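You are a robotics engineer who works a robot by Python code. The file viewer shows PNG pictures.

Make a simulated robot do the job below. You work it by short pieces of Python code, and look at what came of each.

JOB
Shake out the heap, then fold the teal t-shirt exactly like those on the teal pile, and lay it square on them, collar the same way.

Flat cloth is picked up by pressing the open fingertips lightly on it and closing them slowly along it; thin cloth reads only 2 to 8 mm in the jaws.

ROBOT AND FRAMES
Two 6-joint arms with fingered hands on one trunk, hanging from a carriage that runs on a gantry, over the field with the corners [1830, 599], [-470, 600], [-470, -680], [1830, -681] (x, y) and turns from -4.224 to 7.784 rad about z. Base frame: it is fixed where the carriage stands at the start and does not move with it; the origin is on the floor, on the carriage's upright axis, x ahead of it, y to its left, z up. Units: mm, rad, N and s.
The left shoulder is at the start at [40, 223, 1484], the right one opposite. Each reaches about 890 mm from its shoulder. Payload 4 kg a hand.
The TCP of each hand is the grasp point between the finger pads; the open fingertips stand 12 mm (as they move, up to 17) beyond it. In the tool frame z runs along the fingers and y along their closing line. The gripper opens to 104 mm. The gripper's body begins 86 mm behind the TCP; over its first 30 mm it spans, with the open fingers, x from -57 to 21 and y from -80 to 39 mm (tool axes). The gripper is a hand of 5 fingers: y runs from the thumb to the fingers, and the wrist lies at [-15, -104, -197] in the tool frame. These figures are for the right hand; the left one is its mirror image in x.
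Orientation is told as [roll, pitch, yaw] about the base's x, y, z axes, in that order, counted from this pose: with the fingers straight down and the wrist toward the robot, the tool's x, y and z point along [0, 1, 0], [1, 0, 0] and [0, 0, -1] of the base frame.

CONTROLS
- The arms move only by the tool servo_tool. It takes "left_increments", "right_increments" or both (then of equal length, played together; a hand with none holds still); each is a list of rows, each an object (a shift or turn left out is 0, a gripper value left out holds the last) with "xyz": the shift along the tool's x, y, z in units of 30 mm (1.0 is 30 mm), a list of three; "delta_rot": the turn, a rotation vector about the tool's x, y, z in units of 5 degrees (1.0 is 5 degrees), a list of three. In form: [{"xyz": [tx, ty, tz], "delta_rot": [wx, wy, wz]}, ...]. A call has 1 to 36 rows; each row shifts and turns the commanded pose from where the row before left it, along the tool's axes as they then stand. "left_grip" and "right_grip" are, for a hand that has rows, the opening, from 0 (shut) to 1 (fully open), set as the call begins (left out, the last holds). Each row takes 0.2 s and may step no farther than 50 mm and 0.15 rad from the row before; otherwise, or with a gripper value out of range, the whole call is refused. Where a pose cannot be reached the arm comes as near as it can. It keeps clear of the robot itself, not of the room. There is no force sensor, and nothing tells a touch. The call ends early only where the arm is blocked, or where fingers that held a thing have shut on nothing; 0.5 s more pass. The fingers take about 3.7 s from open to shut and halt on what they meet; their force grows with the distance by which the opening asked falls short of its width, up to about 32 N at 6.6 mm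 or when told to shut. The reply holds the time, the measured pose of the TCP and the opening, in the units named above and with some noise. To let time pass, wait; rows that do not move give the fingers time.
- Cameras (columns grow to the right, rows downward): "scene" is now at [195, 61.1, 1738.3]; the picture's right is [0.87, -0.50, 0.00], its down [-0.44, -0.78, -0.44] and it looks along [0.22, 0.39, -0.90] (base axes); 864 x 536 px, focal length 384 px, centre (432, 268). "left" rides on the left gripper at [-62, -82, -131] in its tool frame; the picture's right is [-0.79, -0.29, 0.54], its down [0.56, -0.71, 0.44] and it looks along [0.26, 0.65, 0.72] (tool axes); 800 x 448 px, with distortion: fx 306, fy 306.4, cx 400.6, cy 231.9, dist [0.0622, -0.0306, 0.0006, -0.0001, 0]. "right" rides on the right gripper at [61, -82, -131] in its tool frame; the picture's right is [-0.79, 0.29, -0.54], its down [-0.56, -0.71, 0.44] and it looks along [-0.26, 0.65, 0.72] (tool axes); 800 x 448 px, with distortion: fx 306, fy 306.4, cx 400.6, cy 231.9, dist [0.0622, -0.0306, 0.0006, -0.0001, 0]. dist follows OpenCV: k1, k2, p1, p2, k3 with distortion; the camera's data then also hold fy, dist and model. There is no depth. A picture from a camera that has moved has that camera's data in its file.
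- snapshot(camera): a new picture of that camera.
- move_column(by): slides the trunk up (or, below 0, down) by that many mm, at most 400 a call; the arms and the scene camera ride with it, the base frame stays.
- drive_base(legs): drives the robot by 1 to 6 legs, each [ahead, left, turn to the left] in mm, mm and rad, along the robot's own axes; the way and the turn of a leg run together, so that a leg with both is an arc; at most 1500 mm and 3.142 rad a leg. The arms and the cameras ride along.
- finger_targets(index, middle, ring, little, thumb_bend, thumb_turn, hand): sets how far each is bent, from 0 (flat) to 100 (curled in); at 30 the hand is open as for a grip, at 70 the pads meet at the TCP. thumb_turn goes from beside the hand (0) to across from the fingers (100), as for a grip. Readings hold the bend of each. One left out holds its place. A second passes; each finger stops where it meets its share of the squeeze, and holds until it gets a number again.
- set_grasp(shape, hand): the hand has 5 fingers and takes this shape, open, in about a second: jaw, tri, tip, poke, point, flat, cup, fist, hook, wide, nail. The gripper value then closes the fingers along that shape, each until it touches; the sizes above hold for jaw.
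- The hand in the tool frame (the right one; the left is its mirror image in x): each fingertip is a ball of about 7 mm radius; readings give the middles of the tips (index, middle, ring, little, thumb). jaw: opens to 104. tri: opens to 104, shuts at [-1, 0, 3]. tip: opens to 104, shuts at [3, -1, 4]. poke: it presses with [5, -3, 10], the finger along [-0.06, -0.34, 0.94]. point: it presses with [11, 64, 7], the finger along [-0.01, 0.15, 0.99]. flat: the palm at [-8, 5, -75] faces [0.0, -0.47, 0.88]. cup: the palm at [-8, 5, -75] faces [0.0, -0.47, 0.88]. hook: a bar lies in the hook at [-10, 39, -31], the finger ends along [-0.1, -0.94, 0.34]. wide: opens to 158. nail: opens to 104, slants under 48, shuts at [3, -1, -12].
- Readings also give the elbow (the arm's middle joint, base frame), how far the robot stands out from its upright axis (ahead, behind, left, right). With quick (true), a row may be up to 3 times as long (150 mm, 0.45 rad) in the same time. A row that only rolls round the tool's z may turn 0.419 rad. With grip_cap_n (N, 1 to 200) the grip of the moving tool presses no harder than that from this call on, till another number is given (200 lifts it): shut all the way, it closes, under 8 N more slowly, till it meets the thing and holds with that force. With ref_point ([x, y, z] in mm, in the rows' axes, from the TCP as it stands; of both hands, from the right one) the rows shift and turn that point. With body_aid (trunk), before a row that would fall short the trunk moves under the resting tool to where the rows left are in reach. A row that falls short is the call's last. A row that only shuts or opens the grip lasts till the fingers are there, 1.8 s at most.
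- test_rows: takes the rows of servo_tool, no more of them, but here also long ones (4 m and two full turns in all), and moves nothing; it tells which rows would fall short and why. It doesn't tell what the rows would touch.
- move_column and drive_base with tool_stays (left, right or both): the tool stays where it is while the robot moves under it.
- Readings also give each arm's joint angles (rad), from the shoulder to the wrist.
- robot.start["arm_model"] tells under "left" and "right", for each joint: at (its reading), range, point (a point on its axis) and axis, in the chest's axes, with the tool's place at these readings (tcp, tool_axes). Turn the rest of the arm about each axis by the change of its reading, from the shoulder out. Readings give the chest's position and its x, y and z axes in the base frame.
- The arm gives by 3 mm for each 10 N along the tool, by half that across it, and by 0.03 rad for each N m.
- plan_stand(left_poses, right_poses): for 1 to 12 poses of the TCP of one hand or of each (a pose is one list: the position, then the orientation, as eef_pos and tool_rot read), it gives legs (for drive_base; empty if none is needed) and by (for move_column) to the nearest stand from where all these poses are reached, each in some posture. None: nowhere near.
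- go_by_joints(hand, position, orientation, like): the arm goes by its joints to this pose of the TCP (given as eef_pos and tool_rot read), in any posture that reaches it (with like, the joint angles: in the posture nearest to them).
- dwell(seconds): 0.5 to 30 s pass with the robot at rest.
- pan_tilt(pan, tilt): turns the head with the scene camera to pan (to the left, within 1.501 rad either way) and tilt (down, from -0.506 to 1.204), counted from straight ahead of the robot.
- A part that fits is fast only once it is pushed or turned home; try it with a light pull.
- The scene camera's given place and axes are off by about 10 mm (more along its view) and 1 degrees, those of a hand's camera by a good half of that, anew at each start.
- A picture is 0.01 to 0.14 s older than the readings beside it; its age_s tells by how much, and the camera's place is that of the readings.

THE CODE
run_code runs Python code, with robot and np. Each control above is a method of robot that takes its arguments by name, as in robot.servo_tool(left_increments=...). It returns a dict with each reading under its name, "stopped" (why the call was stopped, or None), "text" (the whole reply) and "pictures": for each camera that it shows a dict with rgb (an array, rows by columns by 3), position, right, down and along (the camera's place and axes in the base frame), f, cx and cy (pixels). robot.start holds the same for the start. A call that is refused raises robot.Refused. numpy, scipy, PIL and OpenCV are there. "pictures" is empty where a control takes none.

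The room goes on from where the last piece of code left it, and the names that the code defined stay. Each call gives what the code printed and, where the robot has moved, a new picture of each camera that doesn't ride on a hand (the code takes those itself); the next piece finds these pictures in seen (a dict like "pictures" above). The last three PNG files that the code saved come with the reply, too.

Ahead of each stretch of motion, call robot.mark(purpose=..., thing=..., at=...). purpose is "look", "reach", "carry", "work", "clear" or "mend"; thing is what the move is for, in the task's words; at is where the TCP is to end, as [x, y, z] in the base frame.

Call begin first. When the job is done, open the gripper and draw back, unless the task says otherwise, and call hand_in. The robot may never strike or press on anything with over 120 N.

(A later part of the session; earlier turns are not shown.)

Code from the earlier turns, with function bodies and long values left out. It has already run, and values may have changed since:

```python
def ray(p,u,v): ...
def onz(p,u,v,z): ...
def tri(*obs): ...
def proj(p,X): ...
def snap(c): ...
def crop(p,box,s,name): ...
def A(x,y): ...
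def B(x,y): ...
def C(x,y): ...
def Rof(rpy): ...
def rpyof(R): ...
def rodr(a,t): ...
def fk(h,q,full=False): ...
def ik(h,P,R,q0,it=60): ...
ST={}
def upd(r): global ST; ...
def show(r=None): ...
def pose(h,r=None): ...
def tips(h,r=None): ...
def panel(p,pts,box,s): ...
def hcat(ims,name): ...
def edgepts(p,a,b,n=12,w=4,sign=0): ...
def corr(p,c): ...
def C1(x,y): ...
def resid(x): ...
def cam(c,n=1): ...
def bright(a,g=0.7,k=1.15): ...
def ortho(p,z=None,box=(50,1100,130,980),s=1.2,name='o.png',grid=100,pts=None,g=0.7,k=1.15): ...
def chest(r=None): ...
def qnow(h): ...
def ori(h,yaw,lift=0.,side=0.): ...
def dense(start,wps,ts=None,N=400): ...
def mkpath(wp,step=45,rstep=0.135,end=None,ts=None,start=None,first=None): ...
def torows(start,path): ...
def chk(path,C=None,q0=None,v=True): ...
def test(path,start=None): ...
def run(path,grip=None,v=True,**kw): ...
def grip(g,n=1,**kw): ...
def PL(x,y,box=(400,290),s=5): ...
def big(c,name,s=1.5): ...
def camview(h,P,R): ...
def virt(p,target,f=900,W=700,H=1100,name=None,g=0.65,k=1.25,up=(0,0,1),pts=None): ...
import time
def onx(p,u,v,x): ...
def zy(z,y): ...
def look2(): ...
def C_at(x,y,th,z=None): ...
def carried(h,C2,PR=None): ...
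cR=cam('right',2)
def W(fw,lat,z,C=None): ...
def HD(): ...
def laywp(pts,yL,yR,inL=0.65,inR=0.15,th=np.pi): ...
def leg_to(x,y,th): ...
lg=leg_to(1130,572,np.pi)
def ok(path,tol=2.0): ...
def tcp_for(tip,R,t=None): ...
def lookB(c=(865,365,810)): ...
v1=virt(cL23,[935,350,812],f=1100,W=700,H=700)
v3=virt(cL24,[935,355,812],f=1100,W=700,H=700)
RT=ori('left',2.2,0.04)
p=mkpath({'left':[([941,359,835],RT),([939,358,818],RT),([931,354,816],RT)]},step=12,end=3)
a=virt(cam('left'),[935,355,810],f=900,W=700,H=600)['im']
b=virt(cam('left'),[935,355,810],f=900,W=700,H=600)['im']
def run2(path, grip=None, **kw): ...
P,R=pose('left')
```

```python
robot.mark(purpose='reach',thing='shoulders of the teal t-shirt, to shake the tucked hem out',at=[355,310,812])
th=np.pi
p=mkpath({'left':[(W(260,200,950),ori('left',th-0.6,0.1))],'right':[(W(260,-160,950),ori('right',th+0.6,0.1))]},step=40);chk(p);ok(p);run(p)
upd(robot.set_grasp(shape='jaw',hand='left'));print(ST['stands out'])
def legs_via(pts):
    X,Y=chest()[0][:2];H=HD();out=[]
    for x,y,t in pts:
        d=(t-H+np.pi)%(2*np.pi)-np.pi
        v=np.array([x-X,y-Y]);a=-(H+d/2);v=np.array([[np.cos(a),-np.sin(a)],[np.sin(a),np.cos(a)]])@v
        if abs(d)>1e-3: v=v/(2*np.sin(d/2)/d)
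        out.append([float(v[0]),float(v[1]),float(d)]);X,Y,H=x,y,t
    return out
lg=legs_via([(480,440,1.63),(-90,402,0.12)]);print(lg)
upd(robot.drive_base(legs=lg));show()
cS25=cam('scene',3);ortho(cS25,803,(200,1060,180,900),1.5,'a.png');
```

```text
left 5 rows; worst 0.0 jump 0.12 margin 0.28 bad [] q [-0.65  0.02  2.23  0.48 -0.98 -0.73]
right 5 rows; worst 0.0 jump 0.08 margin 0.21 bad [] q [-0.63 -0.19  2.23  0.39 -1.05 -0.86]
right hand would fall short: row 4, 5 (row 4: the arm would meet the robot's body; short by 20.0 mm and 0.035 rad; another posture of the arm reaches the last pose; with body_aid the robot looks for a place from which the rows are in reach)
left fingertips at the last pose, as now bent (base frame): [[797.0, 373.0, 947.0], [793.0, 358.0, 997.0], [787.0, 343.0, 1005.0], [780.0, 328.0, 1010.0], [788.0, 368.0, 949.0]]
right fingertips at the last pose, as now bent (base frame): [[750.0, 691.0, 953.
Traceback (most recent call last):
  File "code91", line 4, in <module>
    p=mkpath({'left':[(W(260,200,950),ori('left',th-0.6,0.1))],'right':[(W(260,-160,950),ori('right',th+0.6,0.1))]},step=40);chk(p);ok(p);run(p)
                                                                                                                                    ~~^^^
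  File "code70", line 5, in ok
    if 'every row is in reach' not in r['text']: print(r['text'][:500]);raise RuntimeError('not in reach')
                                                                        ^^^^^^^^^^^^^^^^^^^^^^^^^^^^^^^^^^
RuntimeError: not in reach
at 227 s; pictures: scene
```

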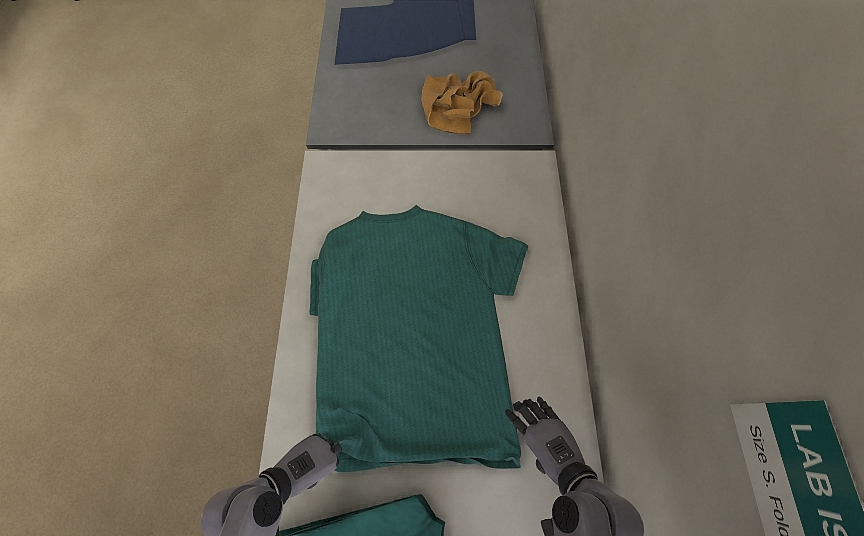

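```python
p=mkpath({'left':[(W(200,215,920),ori('left',th-0.6,0.1))]},step=40);chk(p);ok(p);run(p)
upd(robot.set_grasp(shape='jaw',hand='left'));print(ST['stands out'])
def legs_via(pts):
    X,Y=chest()[0][:2];H=HD();out=[]
    for x,y,t in pts:
        d=(t-H+np.pi)%(2*np.pi)-np.pi
        v=np.array([x-X,y-Y]);a=-(H+d/2);v=np.array([[np.cos(a),-np.sin(a)],[np.sin(a),np.cos(a)]])@v
        if abs(d)>1e-3: v=v/(2*np.sin(d/2)/d)
        out.append([float(v[0]),float(v[1]),float(d)]);X,Y,H=x,y,t
    return out
lg=legs_via([(480,440,1.63),(-80,402,0.12)]);print(lg)
upd(robot.drive_base(legs=lg));show()
cS25=cam('scene',3);ortho(cS25,803,(200,1060,180,900),1.5,'a.png');
```

```text
left 3 rows; worst 0.0 jump 0.15 margin 0.3 bad [] q [-0.81  0.1   2.19  0.59 -0.78 -0.8 ]
left at [851.7 356.1 919.8] err [ 0.5 -1.3 -0.2] 0.005 gap 0.0 t 229.3
[280.0, 280.0, 350.0, 310.0]
[[357.9245635030449, 537.9565850942206, -1.5108926537041265], [-427.6070918911986, 446.7127604552669, -1.5099999999999998]]
time_s 238.0; left_eef_pos [110.0, 601.4, 919.8]; left_tool_rot [-0.002, -0.103, -0.419]; left_finger_gap 96.7; right_eef_pos [147.8, 198.5, 905.0]; right_tool_rot [-0.005, -0.101, 0.628]; right_finger_gap 98.9; robot x, y, heading [-46.6, 353.2, 0.175]; chest position [-49.0, 353.8, 1483.4]; trunk travel left (down, up) [-656.0, 144.0];
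at 238 s; pictures: scene, a.png
```

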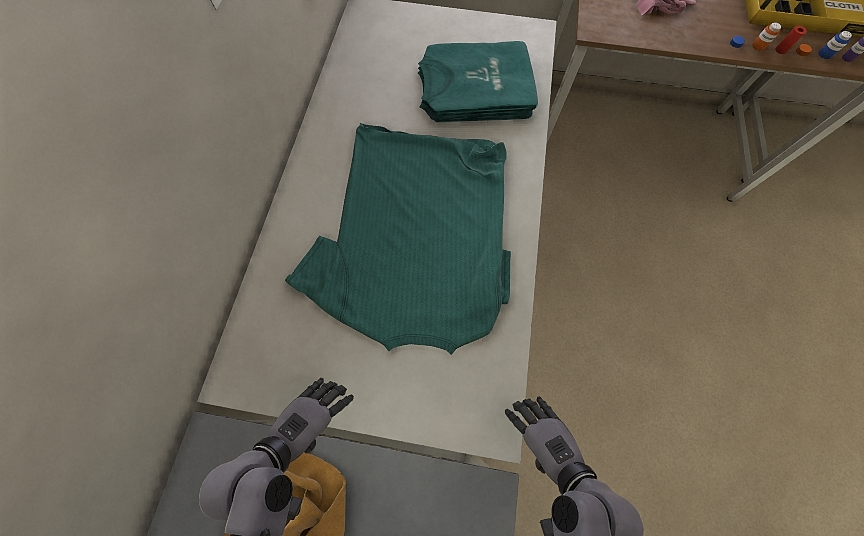

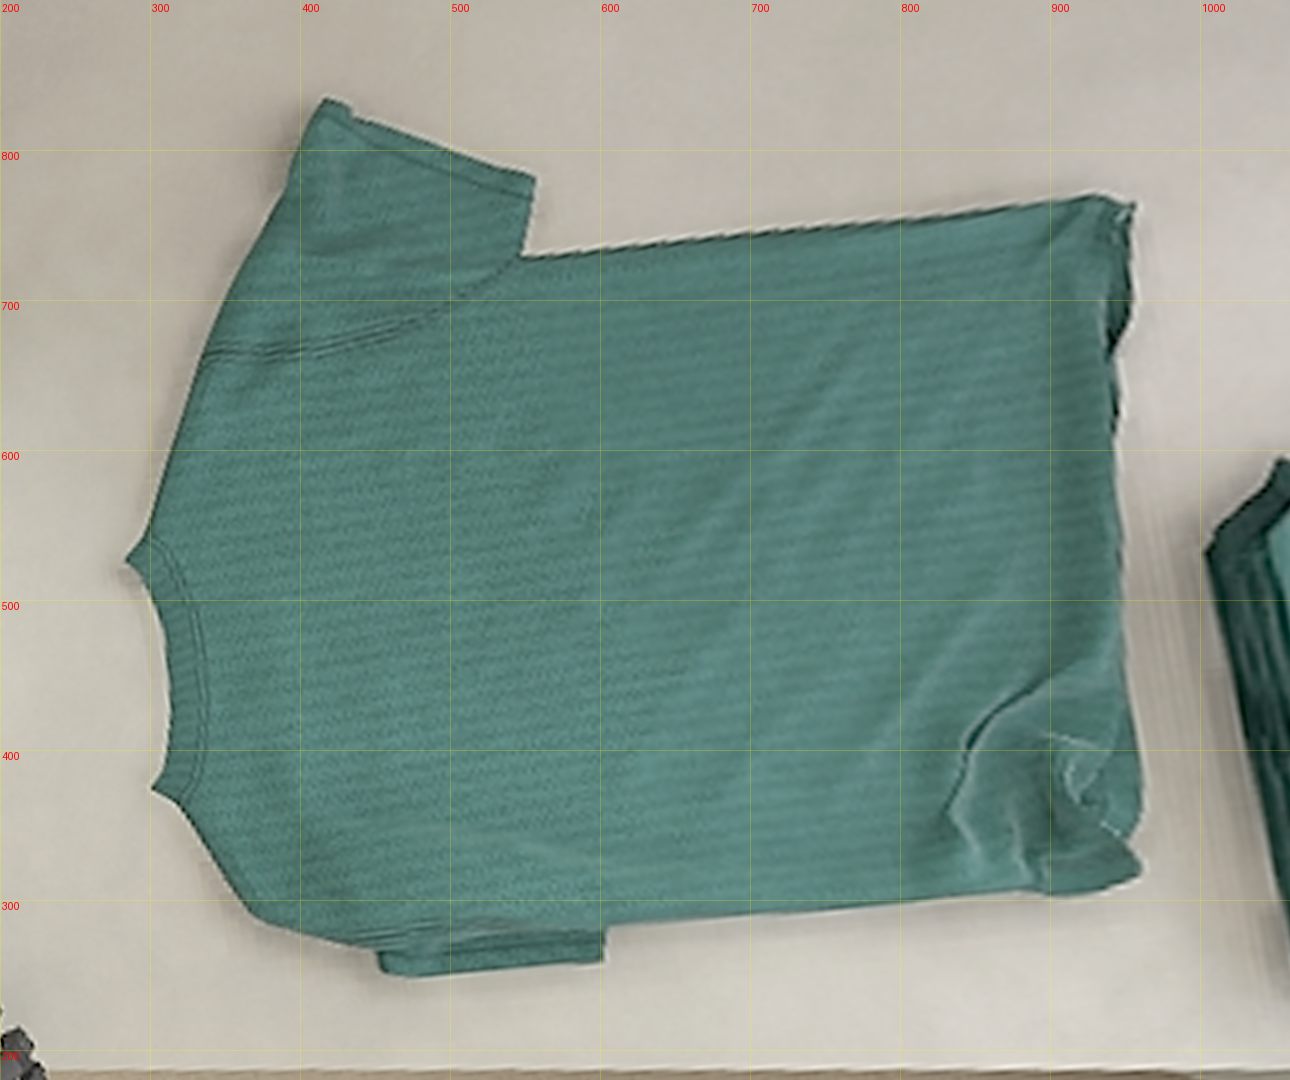

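```python
def nvec(a): return np.array([np.cos(a),np.sin(a),0])
EL=np.array([315,595,0.]);ER=np.array([347,320,0.]);aL,aR=-0.29,0.68
TL=EL+16*nvec(aL)+[0,0,811.5];TR=ER+16*nvec(aR)+[0,0,811.5]
RL=ori('left',aL,0.02);RR=ori('right',aR,0.02)
p=mkpath({'left':[(TL+[0,0,55],RL)],'right':[(TR+[0,0,55],RR)]},step=28,end=20);chk(p);ok(p)
run(p,grip={'left':0.27,'right':0.27})
cL=cam('left');cR=cam('right')
def tp_pred(h,T,R): return T+np.array(ST[h+'_fingertips'])[[0,1,2,4]]@R.T
a=virt(cL,TL,f=800,W=700,H=600,pts=tp_pred('left',TL-[0,0,4],RL))['im'];b=virt(cR,TR,f=800,W=700,H=600,pts=tp_pred('right',TR-[0,0,4],RR))['im'];hcat([a,b],'a.png')
```

```text
left 10 rows; worst 0.0 jump 0.08 margin 0.25 bad [] q [-0.14 -0.15  1.62  0.22 -0.9  -0.62]
right 10 rows; worst 0.0 jump 0.08 margin 0.06 bad [] q [-0.18 -0.34  1.61  0.08 -0.87 -0.69]
right hand would fall short: row 2, 3, 4, 5, 6, 7, 8, 9, 10 (row 2: the arm would meet the robot's body; short by 20.0 mm and 0.0 rad; another posture of the arm reaches the last pose; with body_aid the robot looks for a place from which the rows are in reach)
left fingertips at the last pose, as now bent (base frame): [[382.0, 564.0, 864.0], [389.0, 584.0, 863.0], [395.0, 604.0, 867.0], [398.0, 628.0, 885.0], [272.0, 608.0, 863.0]]
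right fingertips at the last pose, as now bent (base frame): [[
Traceback (most recent call last):
  File "code93", line 6, in <module>
    p=mkpath({'left':[(TL+[0,0,55],RL)],'right':[(TR+[0,0,55],RR)]},step=28,end=20);chk(p);ok(p)
                                                                                           ~~^^^
  File "code70", line 5, in ok
    if 'every row is in reach' not in r['text']: print(r['text'][:500]);raise RuntimeError('not in reach')
                                                                        ^^^^^^^^^^^^^^^^^^^^^^^^^^^^^^^^^^
RuntimeError: not in reach
at 240 s; pictures: scene
```

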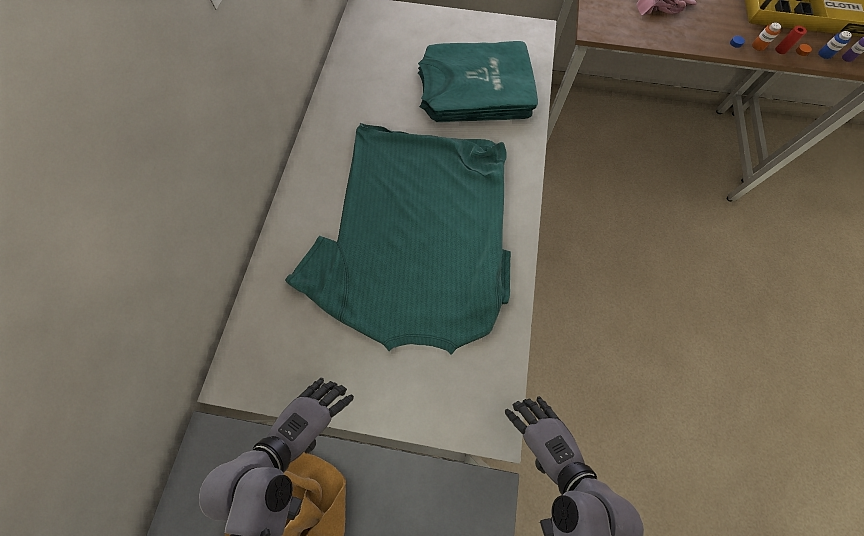

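```python
QS={'left':np.array([0.,0.1,1.5,0.5,-0.9,-0.6]),'right':np.array([0.,0.1,1.5,0.5,-0.9,-0.6])}
def score(poses,C):
    cp,cR=C;m=9;qs={}
    for h,pl in poses.items():
        q=QS[h];qs[h]=[]
        for P,R in pl:
            q,e=ik(h,cR.T@(np.array(P,float)-cp),cR.T@R,q)
            m=min(m,-e/100 if e>1 else min(q[1]+0.12,(q[2]-0.35)/3,(2.48-q[2])/2,(2.0-abs(q[4]))/2,(abs(q[4])-0.2)/2,(q[0]+1.1)/2));qs[h].append(q.round(2).tolist())
    return m,qs
for aL,aR in [(-0.29,0.68),(-0.6,0.9),(-0.8,1.05),(-0.95,1.2)]:
    TL=EL+16*nvec(-0.29)+[0,0,811.5];TR=ER+16*nvec(0.57)+[0,0,811.5]
    ps={'left':[(TL+[0,0,55],ori('left',aL)),(TL,ori('left',aL))],'right':[(TR+[0,0,55],ori('right',aR)),(TR,ori('right',aR))]}
    for fw in (400,480):
        m=(TL+TR)/2;th=0.14;C=C_at(m[0]-fw*np.cos(th),m[1]-fw*np.sin(th),th)
        print(aL,aR,fw,C[0].round(),score(ps,C))
```

```text
-0.29 0.68 400 [ -51.  404. 1483.] (np.float64(-0.1420942378682139), {'left': [[-0.17, -0.26, 1.62, 0.08, -0.88, -0.58], [-0.12, -0.22, 1.39, 0.13, -0.71, -0.6]], 'right': [[-0.17, -0.24, 1.64, 0.17, -0.94, -0.71], [-0.12, -0.2, 1.42, 0.23, -0.77, -0.74]]})
-0.29 0.68 480 [-130.  393. 1483.] (np.float64(-0.09832994632577641), {'left': [[0.07, -0.22, 1.38, 0.09, -0.86, -0.52], [0.13, -0.19, 1.12, 0.14, -0.67, -0.55]], 'right': [[0.06, -0.2, 1.4, 0.18, -0.92, -0.65], [0.12, -0.17, 1.15, 0.25, -0.73, -0.7]]})
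-0.6 0.9 400 [ -51.  404. 1483.] (np.float64(-0.061456195264011915), {'left': [[-0.11, -0.18, 1.62, 0.31, -1.05, -0.9], [-0.06, -0.15, 1.39, 0.38, -0.89, -0.96]], 'right': [[-0.13, -0.18, 1.63, 0.32, -1.07, -0.92], [-0.08, -0.15, 1.41, 0.39, -0.9, -0.98]]})
-0.6 0.9 480 [-130.  393. 1483.] (np.float64(-0.029512116755950973), {'left': [[0.12, -0.15, 1.36, 0.33, -1.02, -0.87], [0.19, -0.13, 1.1, 0.41, -0.84, -0.95]], 'right': [[0.11, -0.15, 1.38, 0.34, -1.03, -0.89], [0.17, -0.12, 1.12, 0.42, -0.85, -0.97]]})
-0.8 1.05 400 [ -51.  404. 1483.] (np.float64(-0.026857628719324733), {'left': [[-0.06, -0.14, 1.59, 0.42, -1.17, -1.07], [-0.01, -0.11, 1.36, 0.48, -1.01, -1.16]], 'right': [[-0.09, -0.15, 1.61, 0.4, -1.15, -1.05], [-0.04, -0.12, 1.38, 0.47, -0.99, -1.13]]})
-0.8 1.05 480 [-130.  393. 1483.] (np.float64(-0.00019119428880692846), {'left': [[0.18, -0.11, 1.31, 0.44, -1.12, -1.06], [0.25, -0.09, 1.04, 0.52, -0.94, -1.17]], 'right': [[0.15, -0.12, 1.34, 0.43, -1.11, -1.03], [0.21, -0.1, 1.08, 0.5, -0.94, -1.14]]})
-0.95 1.2 400 [ -51.  404. 1483.] (np.float64(-0.0011766007929874117), {'left': [[-0.02, -0.12, 1.56, 0.48, -1.26, -1.2], [0.03, -0.09, 1.32, 0.54, -1.09, -1.29]], 'right': [[-0.05, -0.12, 1.58, 0.47, -1.24, -1.17], [0.0, -0.1, 1.35, 0.53, -1.08, -1.26]]})
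-0.95 1.2 480 [-130.  393. 1483.] (np.float64(0.021567011900845326), {'left': [[0.22, -0.09, 1.26, 0.51, -1.2, -1.2], [0.3, -0.08, 0.97, 0.58, -1.02, -1.33]], 'right': [[0.19, -0.1, 1.3, 0.49, -1.19, -1.17], [0.27, -0.08, 1.02, 0.56, -1.01, -1.29]]})
at 240 s; pictures: none, as the robot has not moved
```

```python
upd(robot.drive_base(legs=[leg_to(-120,395,0.14)]));show()
RL=ori('left',-0.88,0.02);RR=ori('right',1.12,0.02)
p=mkpath({'left':[(TL+[0,0,50],RL)],'right':[(TR+[0,0,50],RR)]},step=30,end=20);chk(p);ok(p)
run(p,grip={'left':0.27,'right':0.27})
cL=cam('left');cR=cam('right')
def tp_pred(h,T,R): return T+np.array(ST[h+'_fingertips'])[[0,1,2,4]]@R.T
a=virt(cL,TL,f=800,W=700,H=600,pts=tp_pred('left',TL-[0,0,4],RL))['im'];b=virt(cR,TR,f=800,W=700,H=600,pts=tp_pred('right',TR-[0,0,4],RR))['im'];hcat([a,b],'a.png')
```

```text
time_s 243.8; left_eef_pos [48.6, 637.4, 919.8]; left_tool_rot [0.0, -0.101, -0.459]; left_finger_gap 96.7; right_eef_pos [70.0, 233.2, 904.8]; right_tool_rot [-0.005, -0.101, 0.588]; right_finger_gap 98.9; robot x, y, heading [-118.9, 397.8, 0.142]; chest position [-120.0, 396.1, 1483.4]; trunk travel left (down, up) [-656.0, 144.0]; 
left 11 rows; worst 0.0 jump 0.12 margin 0.31 bad [] q [ 0.16 -0.1   1.31  0.51 -1.15 -1.15]
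right 11 rows; worst 0.0 jump 0.12 margin 0.29 bad [] q [ 0.14 -0.1   1.35  0.49 -1.14 -1.12]
left at [330.  589.9 862.1] err [-0.3 -0.5  0.6] 0.005 gap 27.9 t 247.3
right at [361.4 328.7 861.7] err [0.9 0.1 0.2] 0.006 gap 28.5 t 247.3
at 247 s; pictures: scene, a.png
```

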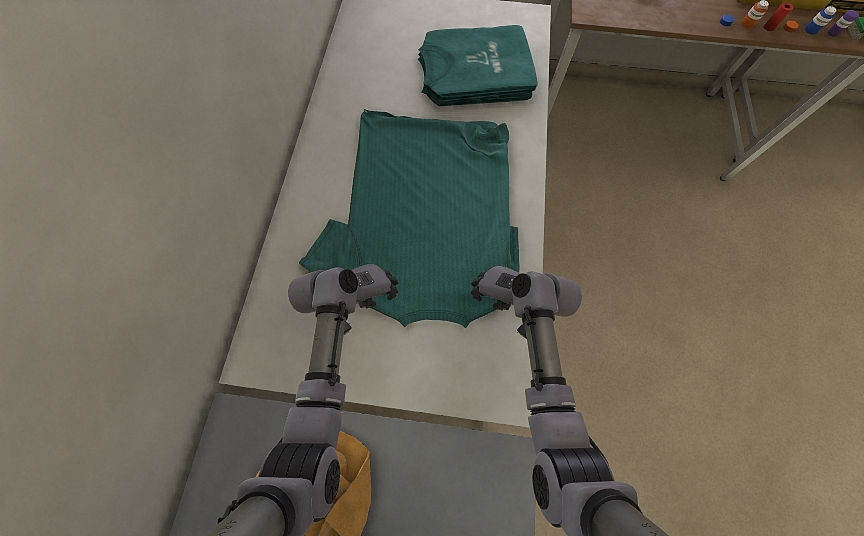

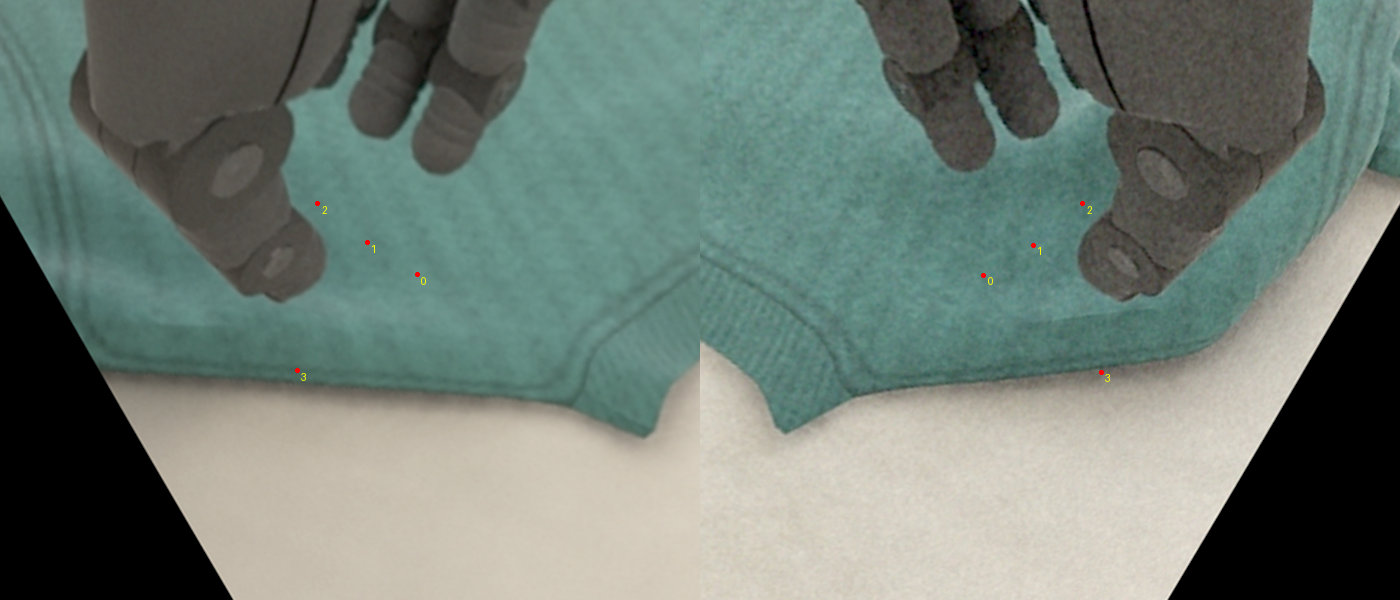

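```python
p=mkpath({'left':[(TL,RL)],'right':[(TR,RR)]},step=20,end=5);run(p)
grip({'left':0,'right':0},n=1)
robot.mark(purpose='work',thing='shake out the teal t-shirt by its shoulders',at=[600,350,1520])
th=HD()
p=mkpath({'left':[(W(490,132,1000),ori('left',th-1.0,0.3))],'right':[(W(490,-132,1000),ori('right',th+1.0,0.3))]},first=12,step=40);chk(p);ok(p);run(p)
print(np.linalg.norm(TL-TR))
big('left','a.png',1.2);big('right','b.png',1.2);
```

```text
left at [332.1 591.1 812.6] err [1.8 0.7 1.1] 0.004 gap 27.9 t 248.6
right at [361.6 328.6 812.7] err [ 1.1 -0.   1.2] 0.006 gap 28.5 t 248.6
left gap 0.0 pos [333.2, 590.0, 813.4] bend [68.0, 71.0, 71.0, 72.0, 70.0, 100.0] t 250.8
right gap 0.0 pos [362.6, 329.3, 814.1] bend [70.0, 70.0, 72.0, 72.0, 70.0, 100.0] t 250.8
left 6 rows; worst 0.0 jump 0.14 margin 0.32 bad [] q [ 0.09  0.02  1.77  0.8  -1.31 -0.99]
right 6 rows; worst 0.0 jump 0.14 margin 0.32 bad [] q [ 0.09  0.02  1.77  0.8  -1.31 -0.99]
left at [346.2 594.1 997.5] err [-1.8  0.8 -2.5] 0.012 gap 0.0 t 252.6
right at [382.2 331.  997.5] err [-1.6 -0.8 -2.5] 0.008 gap 0.0 t 252.6
263.519781565938
at 253 s; pictures: scene, a.png, b.png
```

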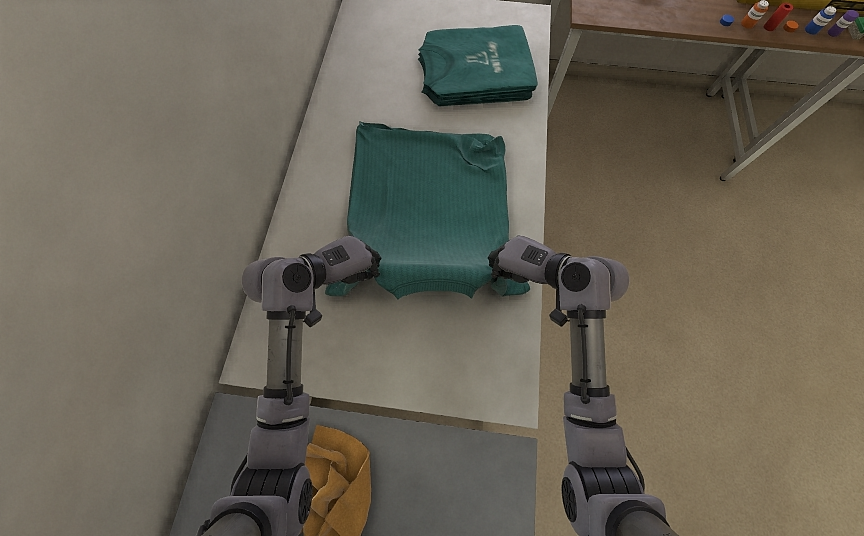

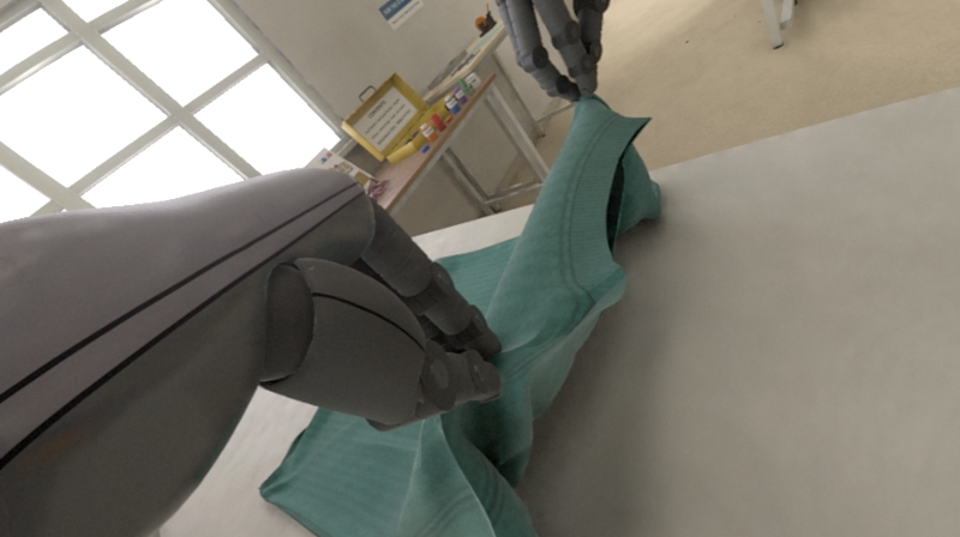

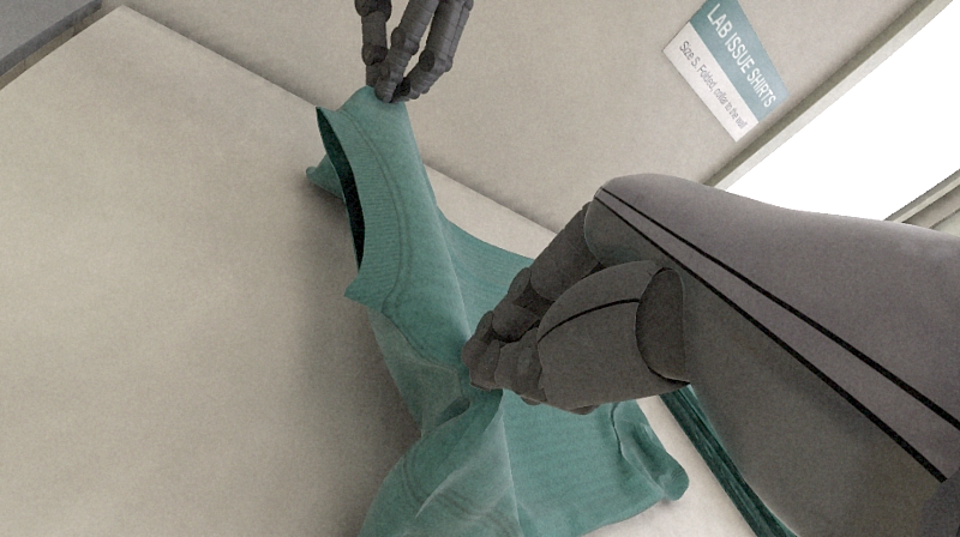

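```python
p=mkpath({'left':[(W(590,131,1250),ori('left',th-0.8,0.7)),(W(680,131,1540),ori('left',th-0.7,1.05))],'right':[(W(590,-131,1250),ori('right',th+0.8,0.7)),(W(680,-131,1540),ori('right',th+0.7,1.05))]},step=42,end=20);chk(p);ok(p);run(p)
upd(robot.pan_tilt(pan=0,tilt=0.9));time.sleep(1)
cS26=cam('scene');crop({'rgb':bright(cS26['rgb'],0.6,1.3)},(250,50,610,410),3,'a.png')
```

```text
left 15 rows; worst 0.0 jump 0.08 margin 0.44 bad [] q [ 0.9   0.06  1.83  0.84 -1.13 -0.27]
right 15 rows; worst 0.0 jump 0.08 margin 0.44 bad [] q [ 0.9   0.06  1.83  0.84 -1.13 -0.27]
left at [ 533.1  619.4 1541.5] err [-2.8  1.2  1.5] 0.007 gap 0.0 t 256.7
right at [ 570.7  357.4 1539.9] err [-0.7 -1.2 -0.1] 0.004 gap 0.0 t 256.7
at 259 s; pictures: scene, a.png
```

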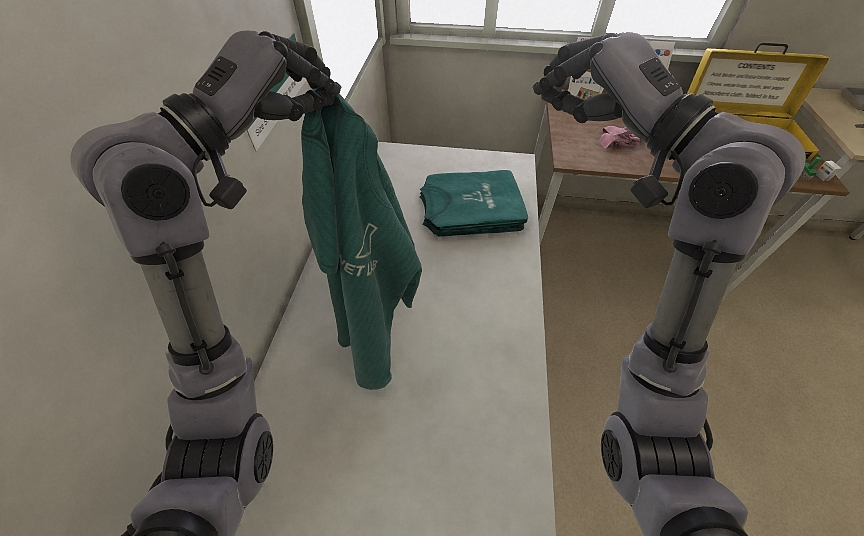

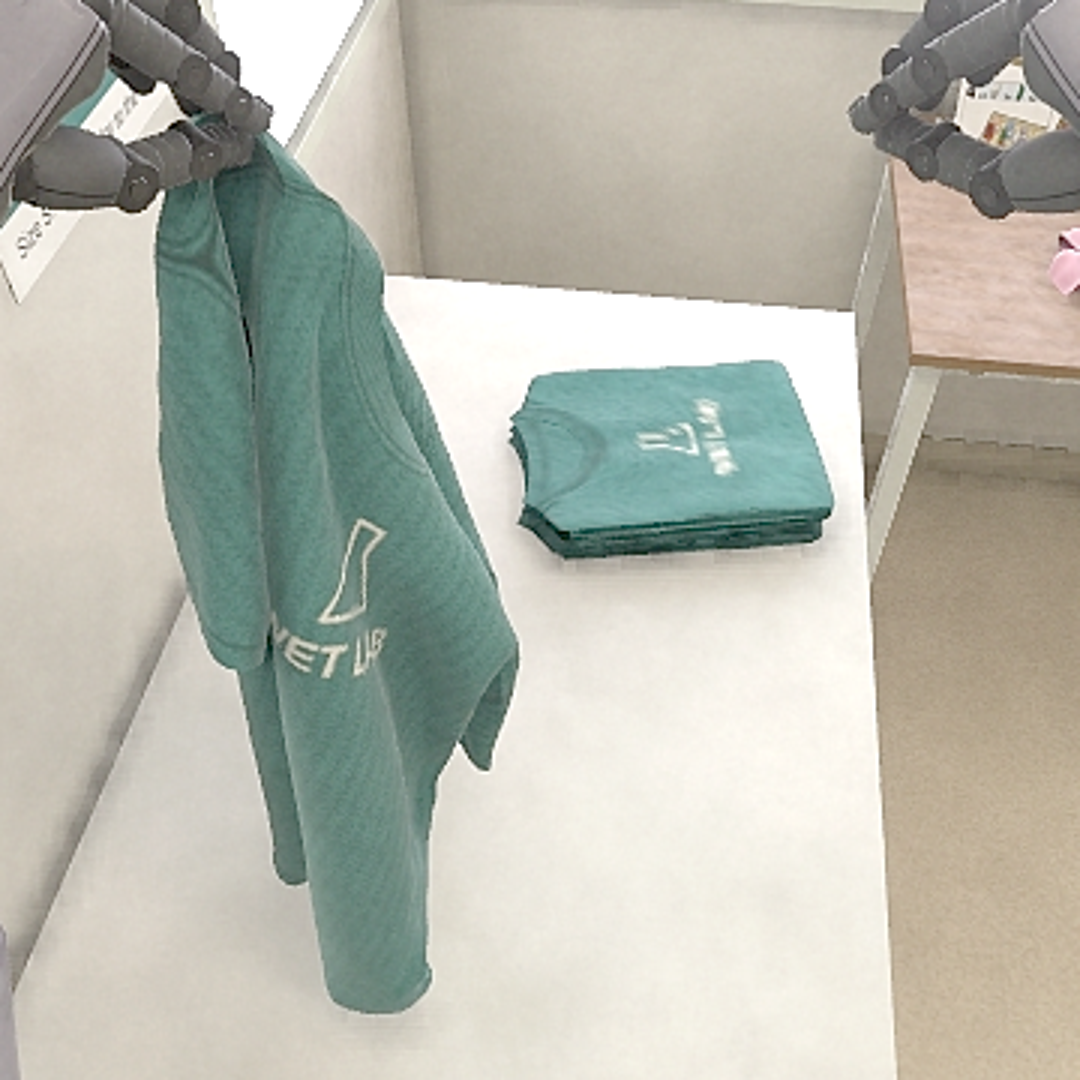

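```python
robot.mark(purpose='mend',thing='slipped shoulder of the teal t-shirt',at=[560,400,1270])
Rr=ori('right',th+1.35,0.55)
p=mkpath({'right':[(W(640,-130,1270),Rr)]},step=42,end=20);chk(p);ok(p);run(p,grip={'right':0.8});time.sleep(1)
cR27=cam('right');cS27=cam('scene');PL_=pose('left')[0]
ax=[[PL_[0],PL_[1],z] for z in range(1500,790,-100)]
v1=virt(cR27,[PL_[0],PL_[1],1180],f=620,W=600,H=1200,pts=ax);v2=virt(cS27,[PL_[0],PL_[1],1250],f=1250,W=600,H=1200,pts=ax);hcat([v1['im'],v2['im']],'a.png');print(cR27['position'])
```

```text
right 7 rows; worst 0.1 jump 0.15 margin 0.36 bad [] q [ 0.83  0.16  1.35  1.3  -1.65 -0.94]
right at [ 531.7  353.8 1270.1] err [ 0.1 -0.3  0.1] 0.003 gap 81.5 t 261.1
[ 455.264  221.125 1341.193]
at 262 s; pictures: scene, a.png
```

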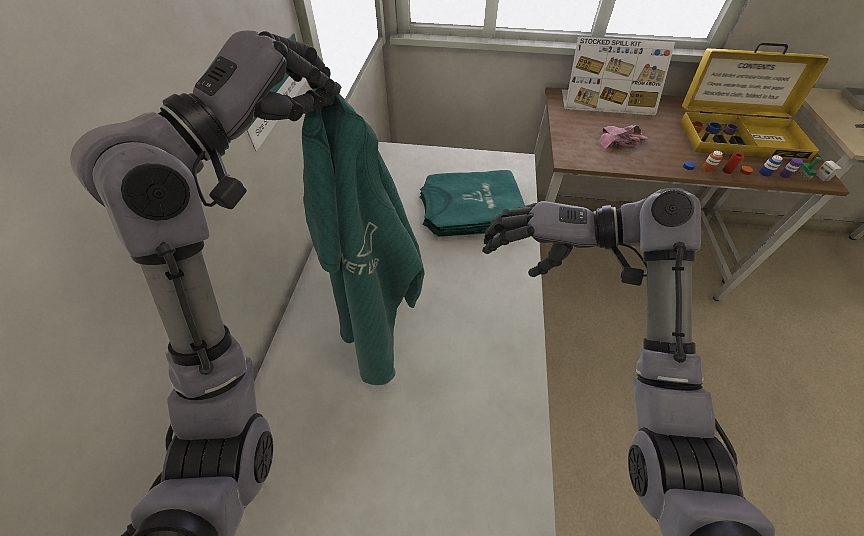

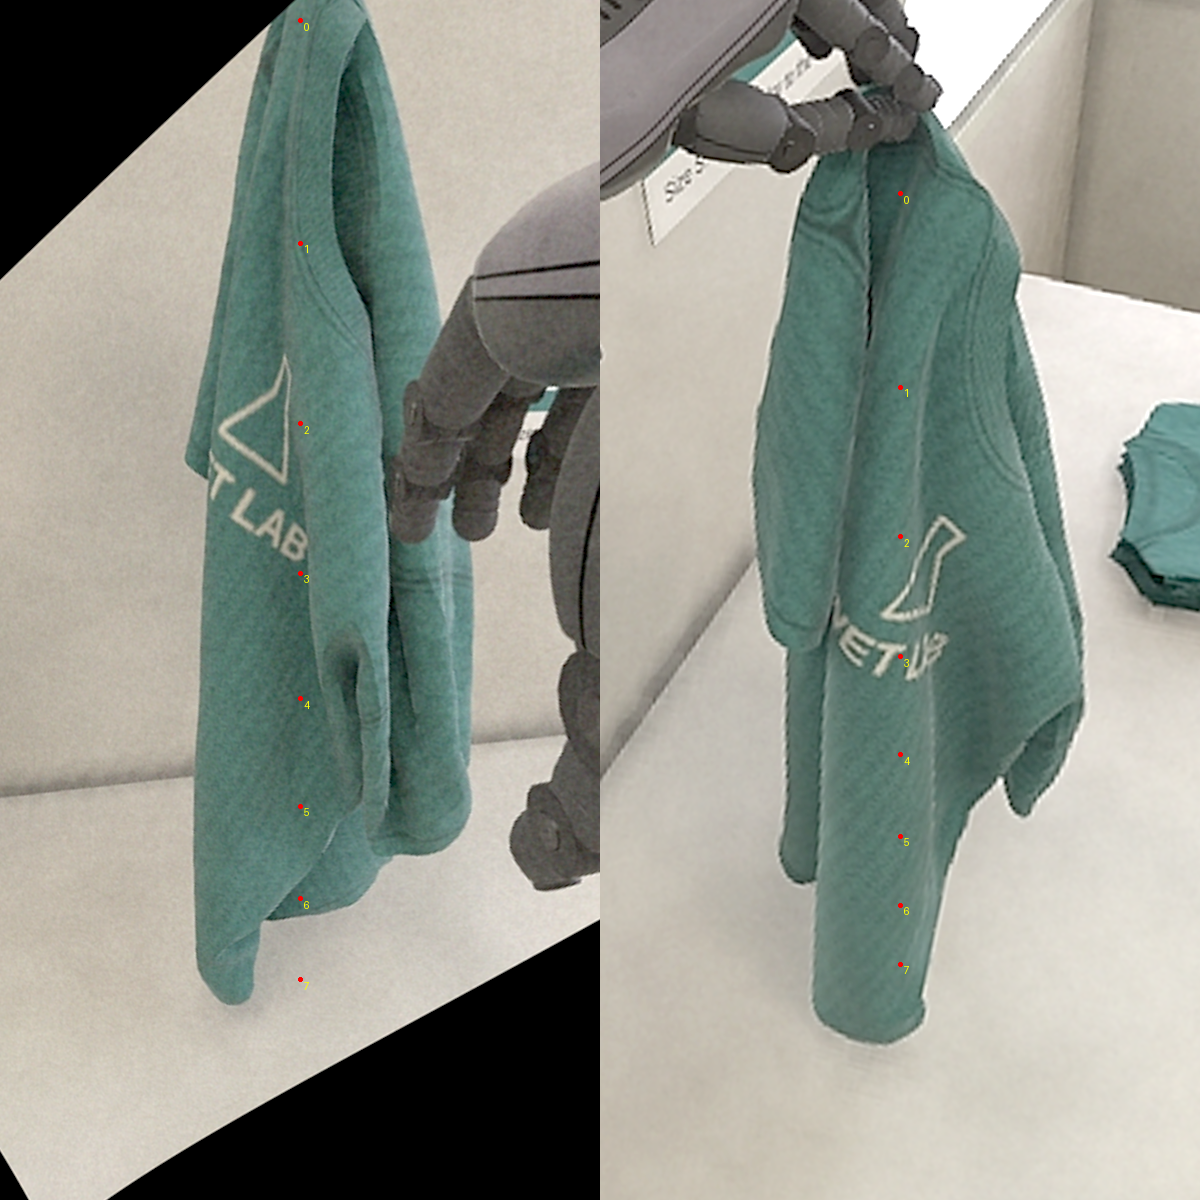

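```python
time.sleep(1.5)
cR27=cam('right');cS27=cam('scene')
v1=virt(cR27,[545,540,1270],f=1500,W=650,H=1100);v2=virt(cS27,[545,540,1270],f=3000,W=650,H=1100);hcat([v1['im'],v2['im']],'a.png')
virt(cR27,[530,600,900],f=1900,W=1000,H=800,name='b.png');
```

```text
at 263 s; pictures: a.png, b.png
```

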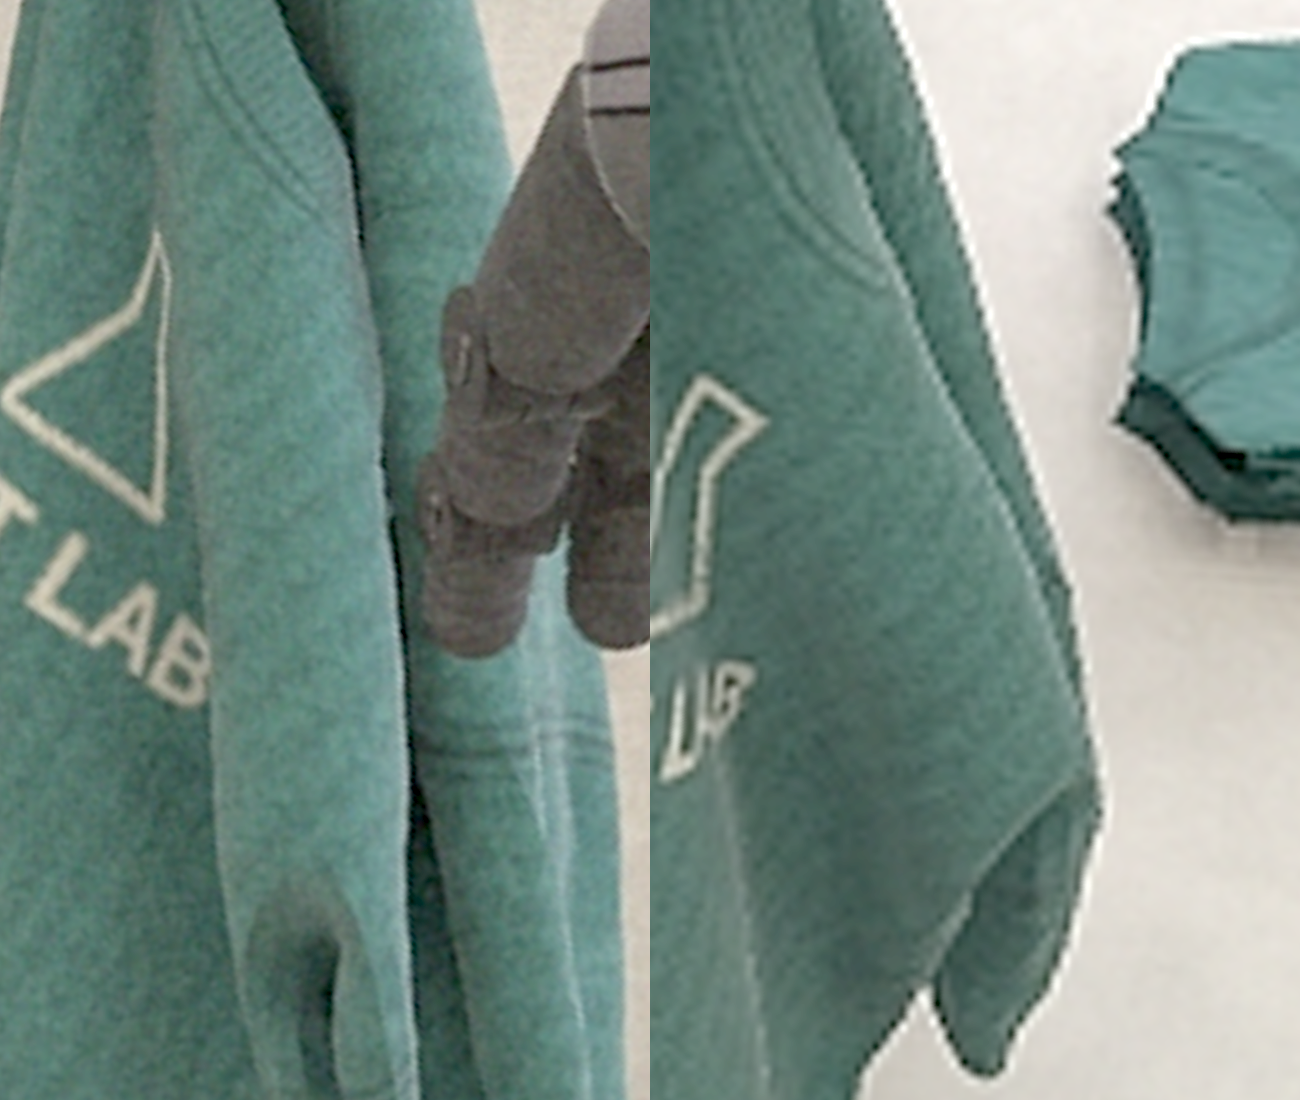

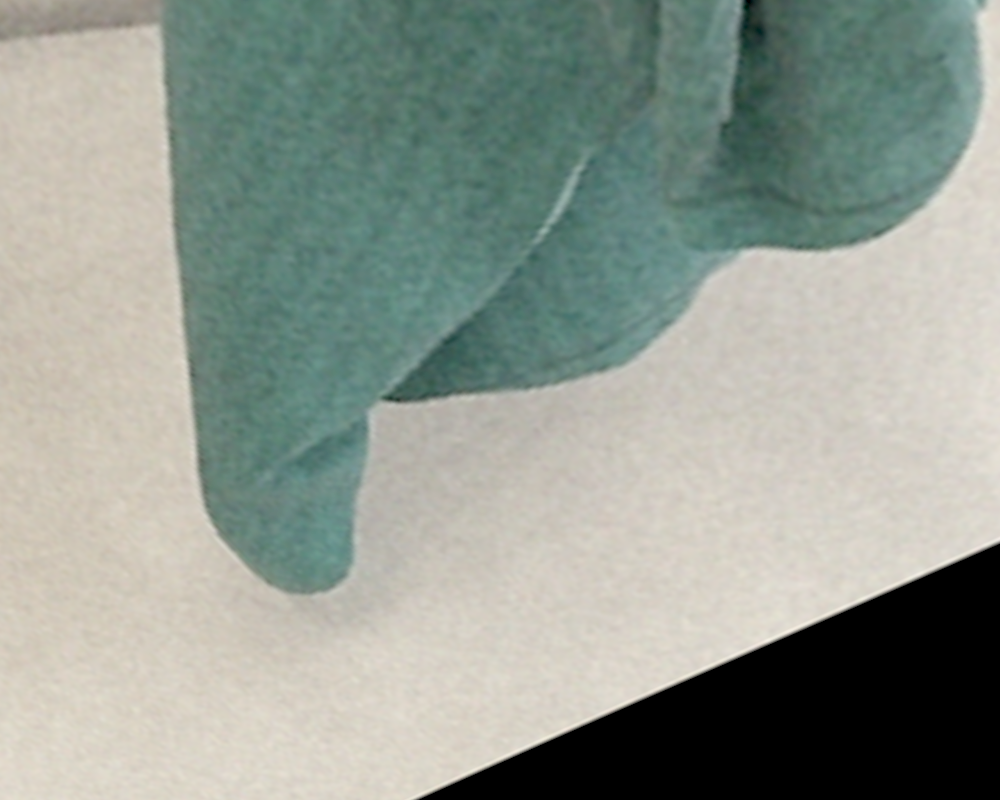

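```python
show()
ps=big('scene','s.png',1.6); pr=big('right','r.png',1.6); pl=big('left','l.png',1.6)
```

```text
time_s 261.1; left_eef_pos [533.1, 619.1, 1541.1]; left_tool_rot [0.007, -1.056, -0.572]; left_finger_gap 0.0; right_eef_pos [531.7, 353.8, 1270.1]; right_tool_rot [-0.002, -0.552, 1.489]; right_finger_gap 81.5; robot x, y, heading [-119.2, 397.9, 0.142]; chest position [-120.1, 396.0, 1483.4]; trunk travel left (down, up) [-656.0, 144.0]; 
at 263 s; pictures: s.png, r.png, l.png
```

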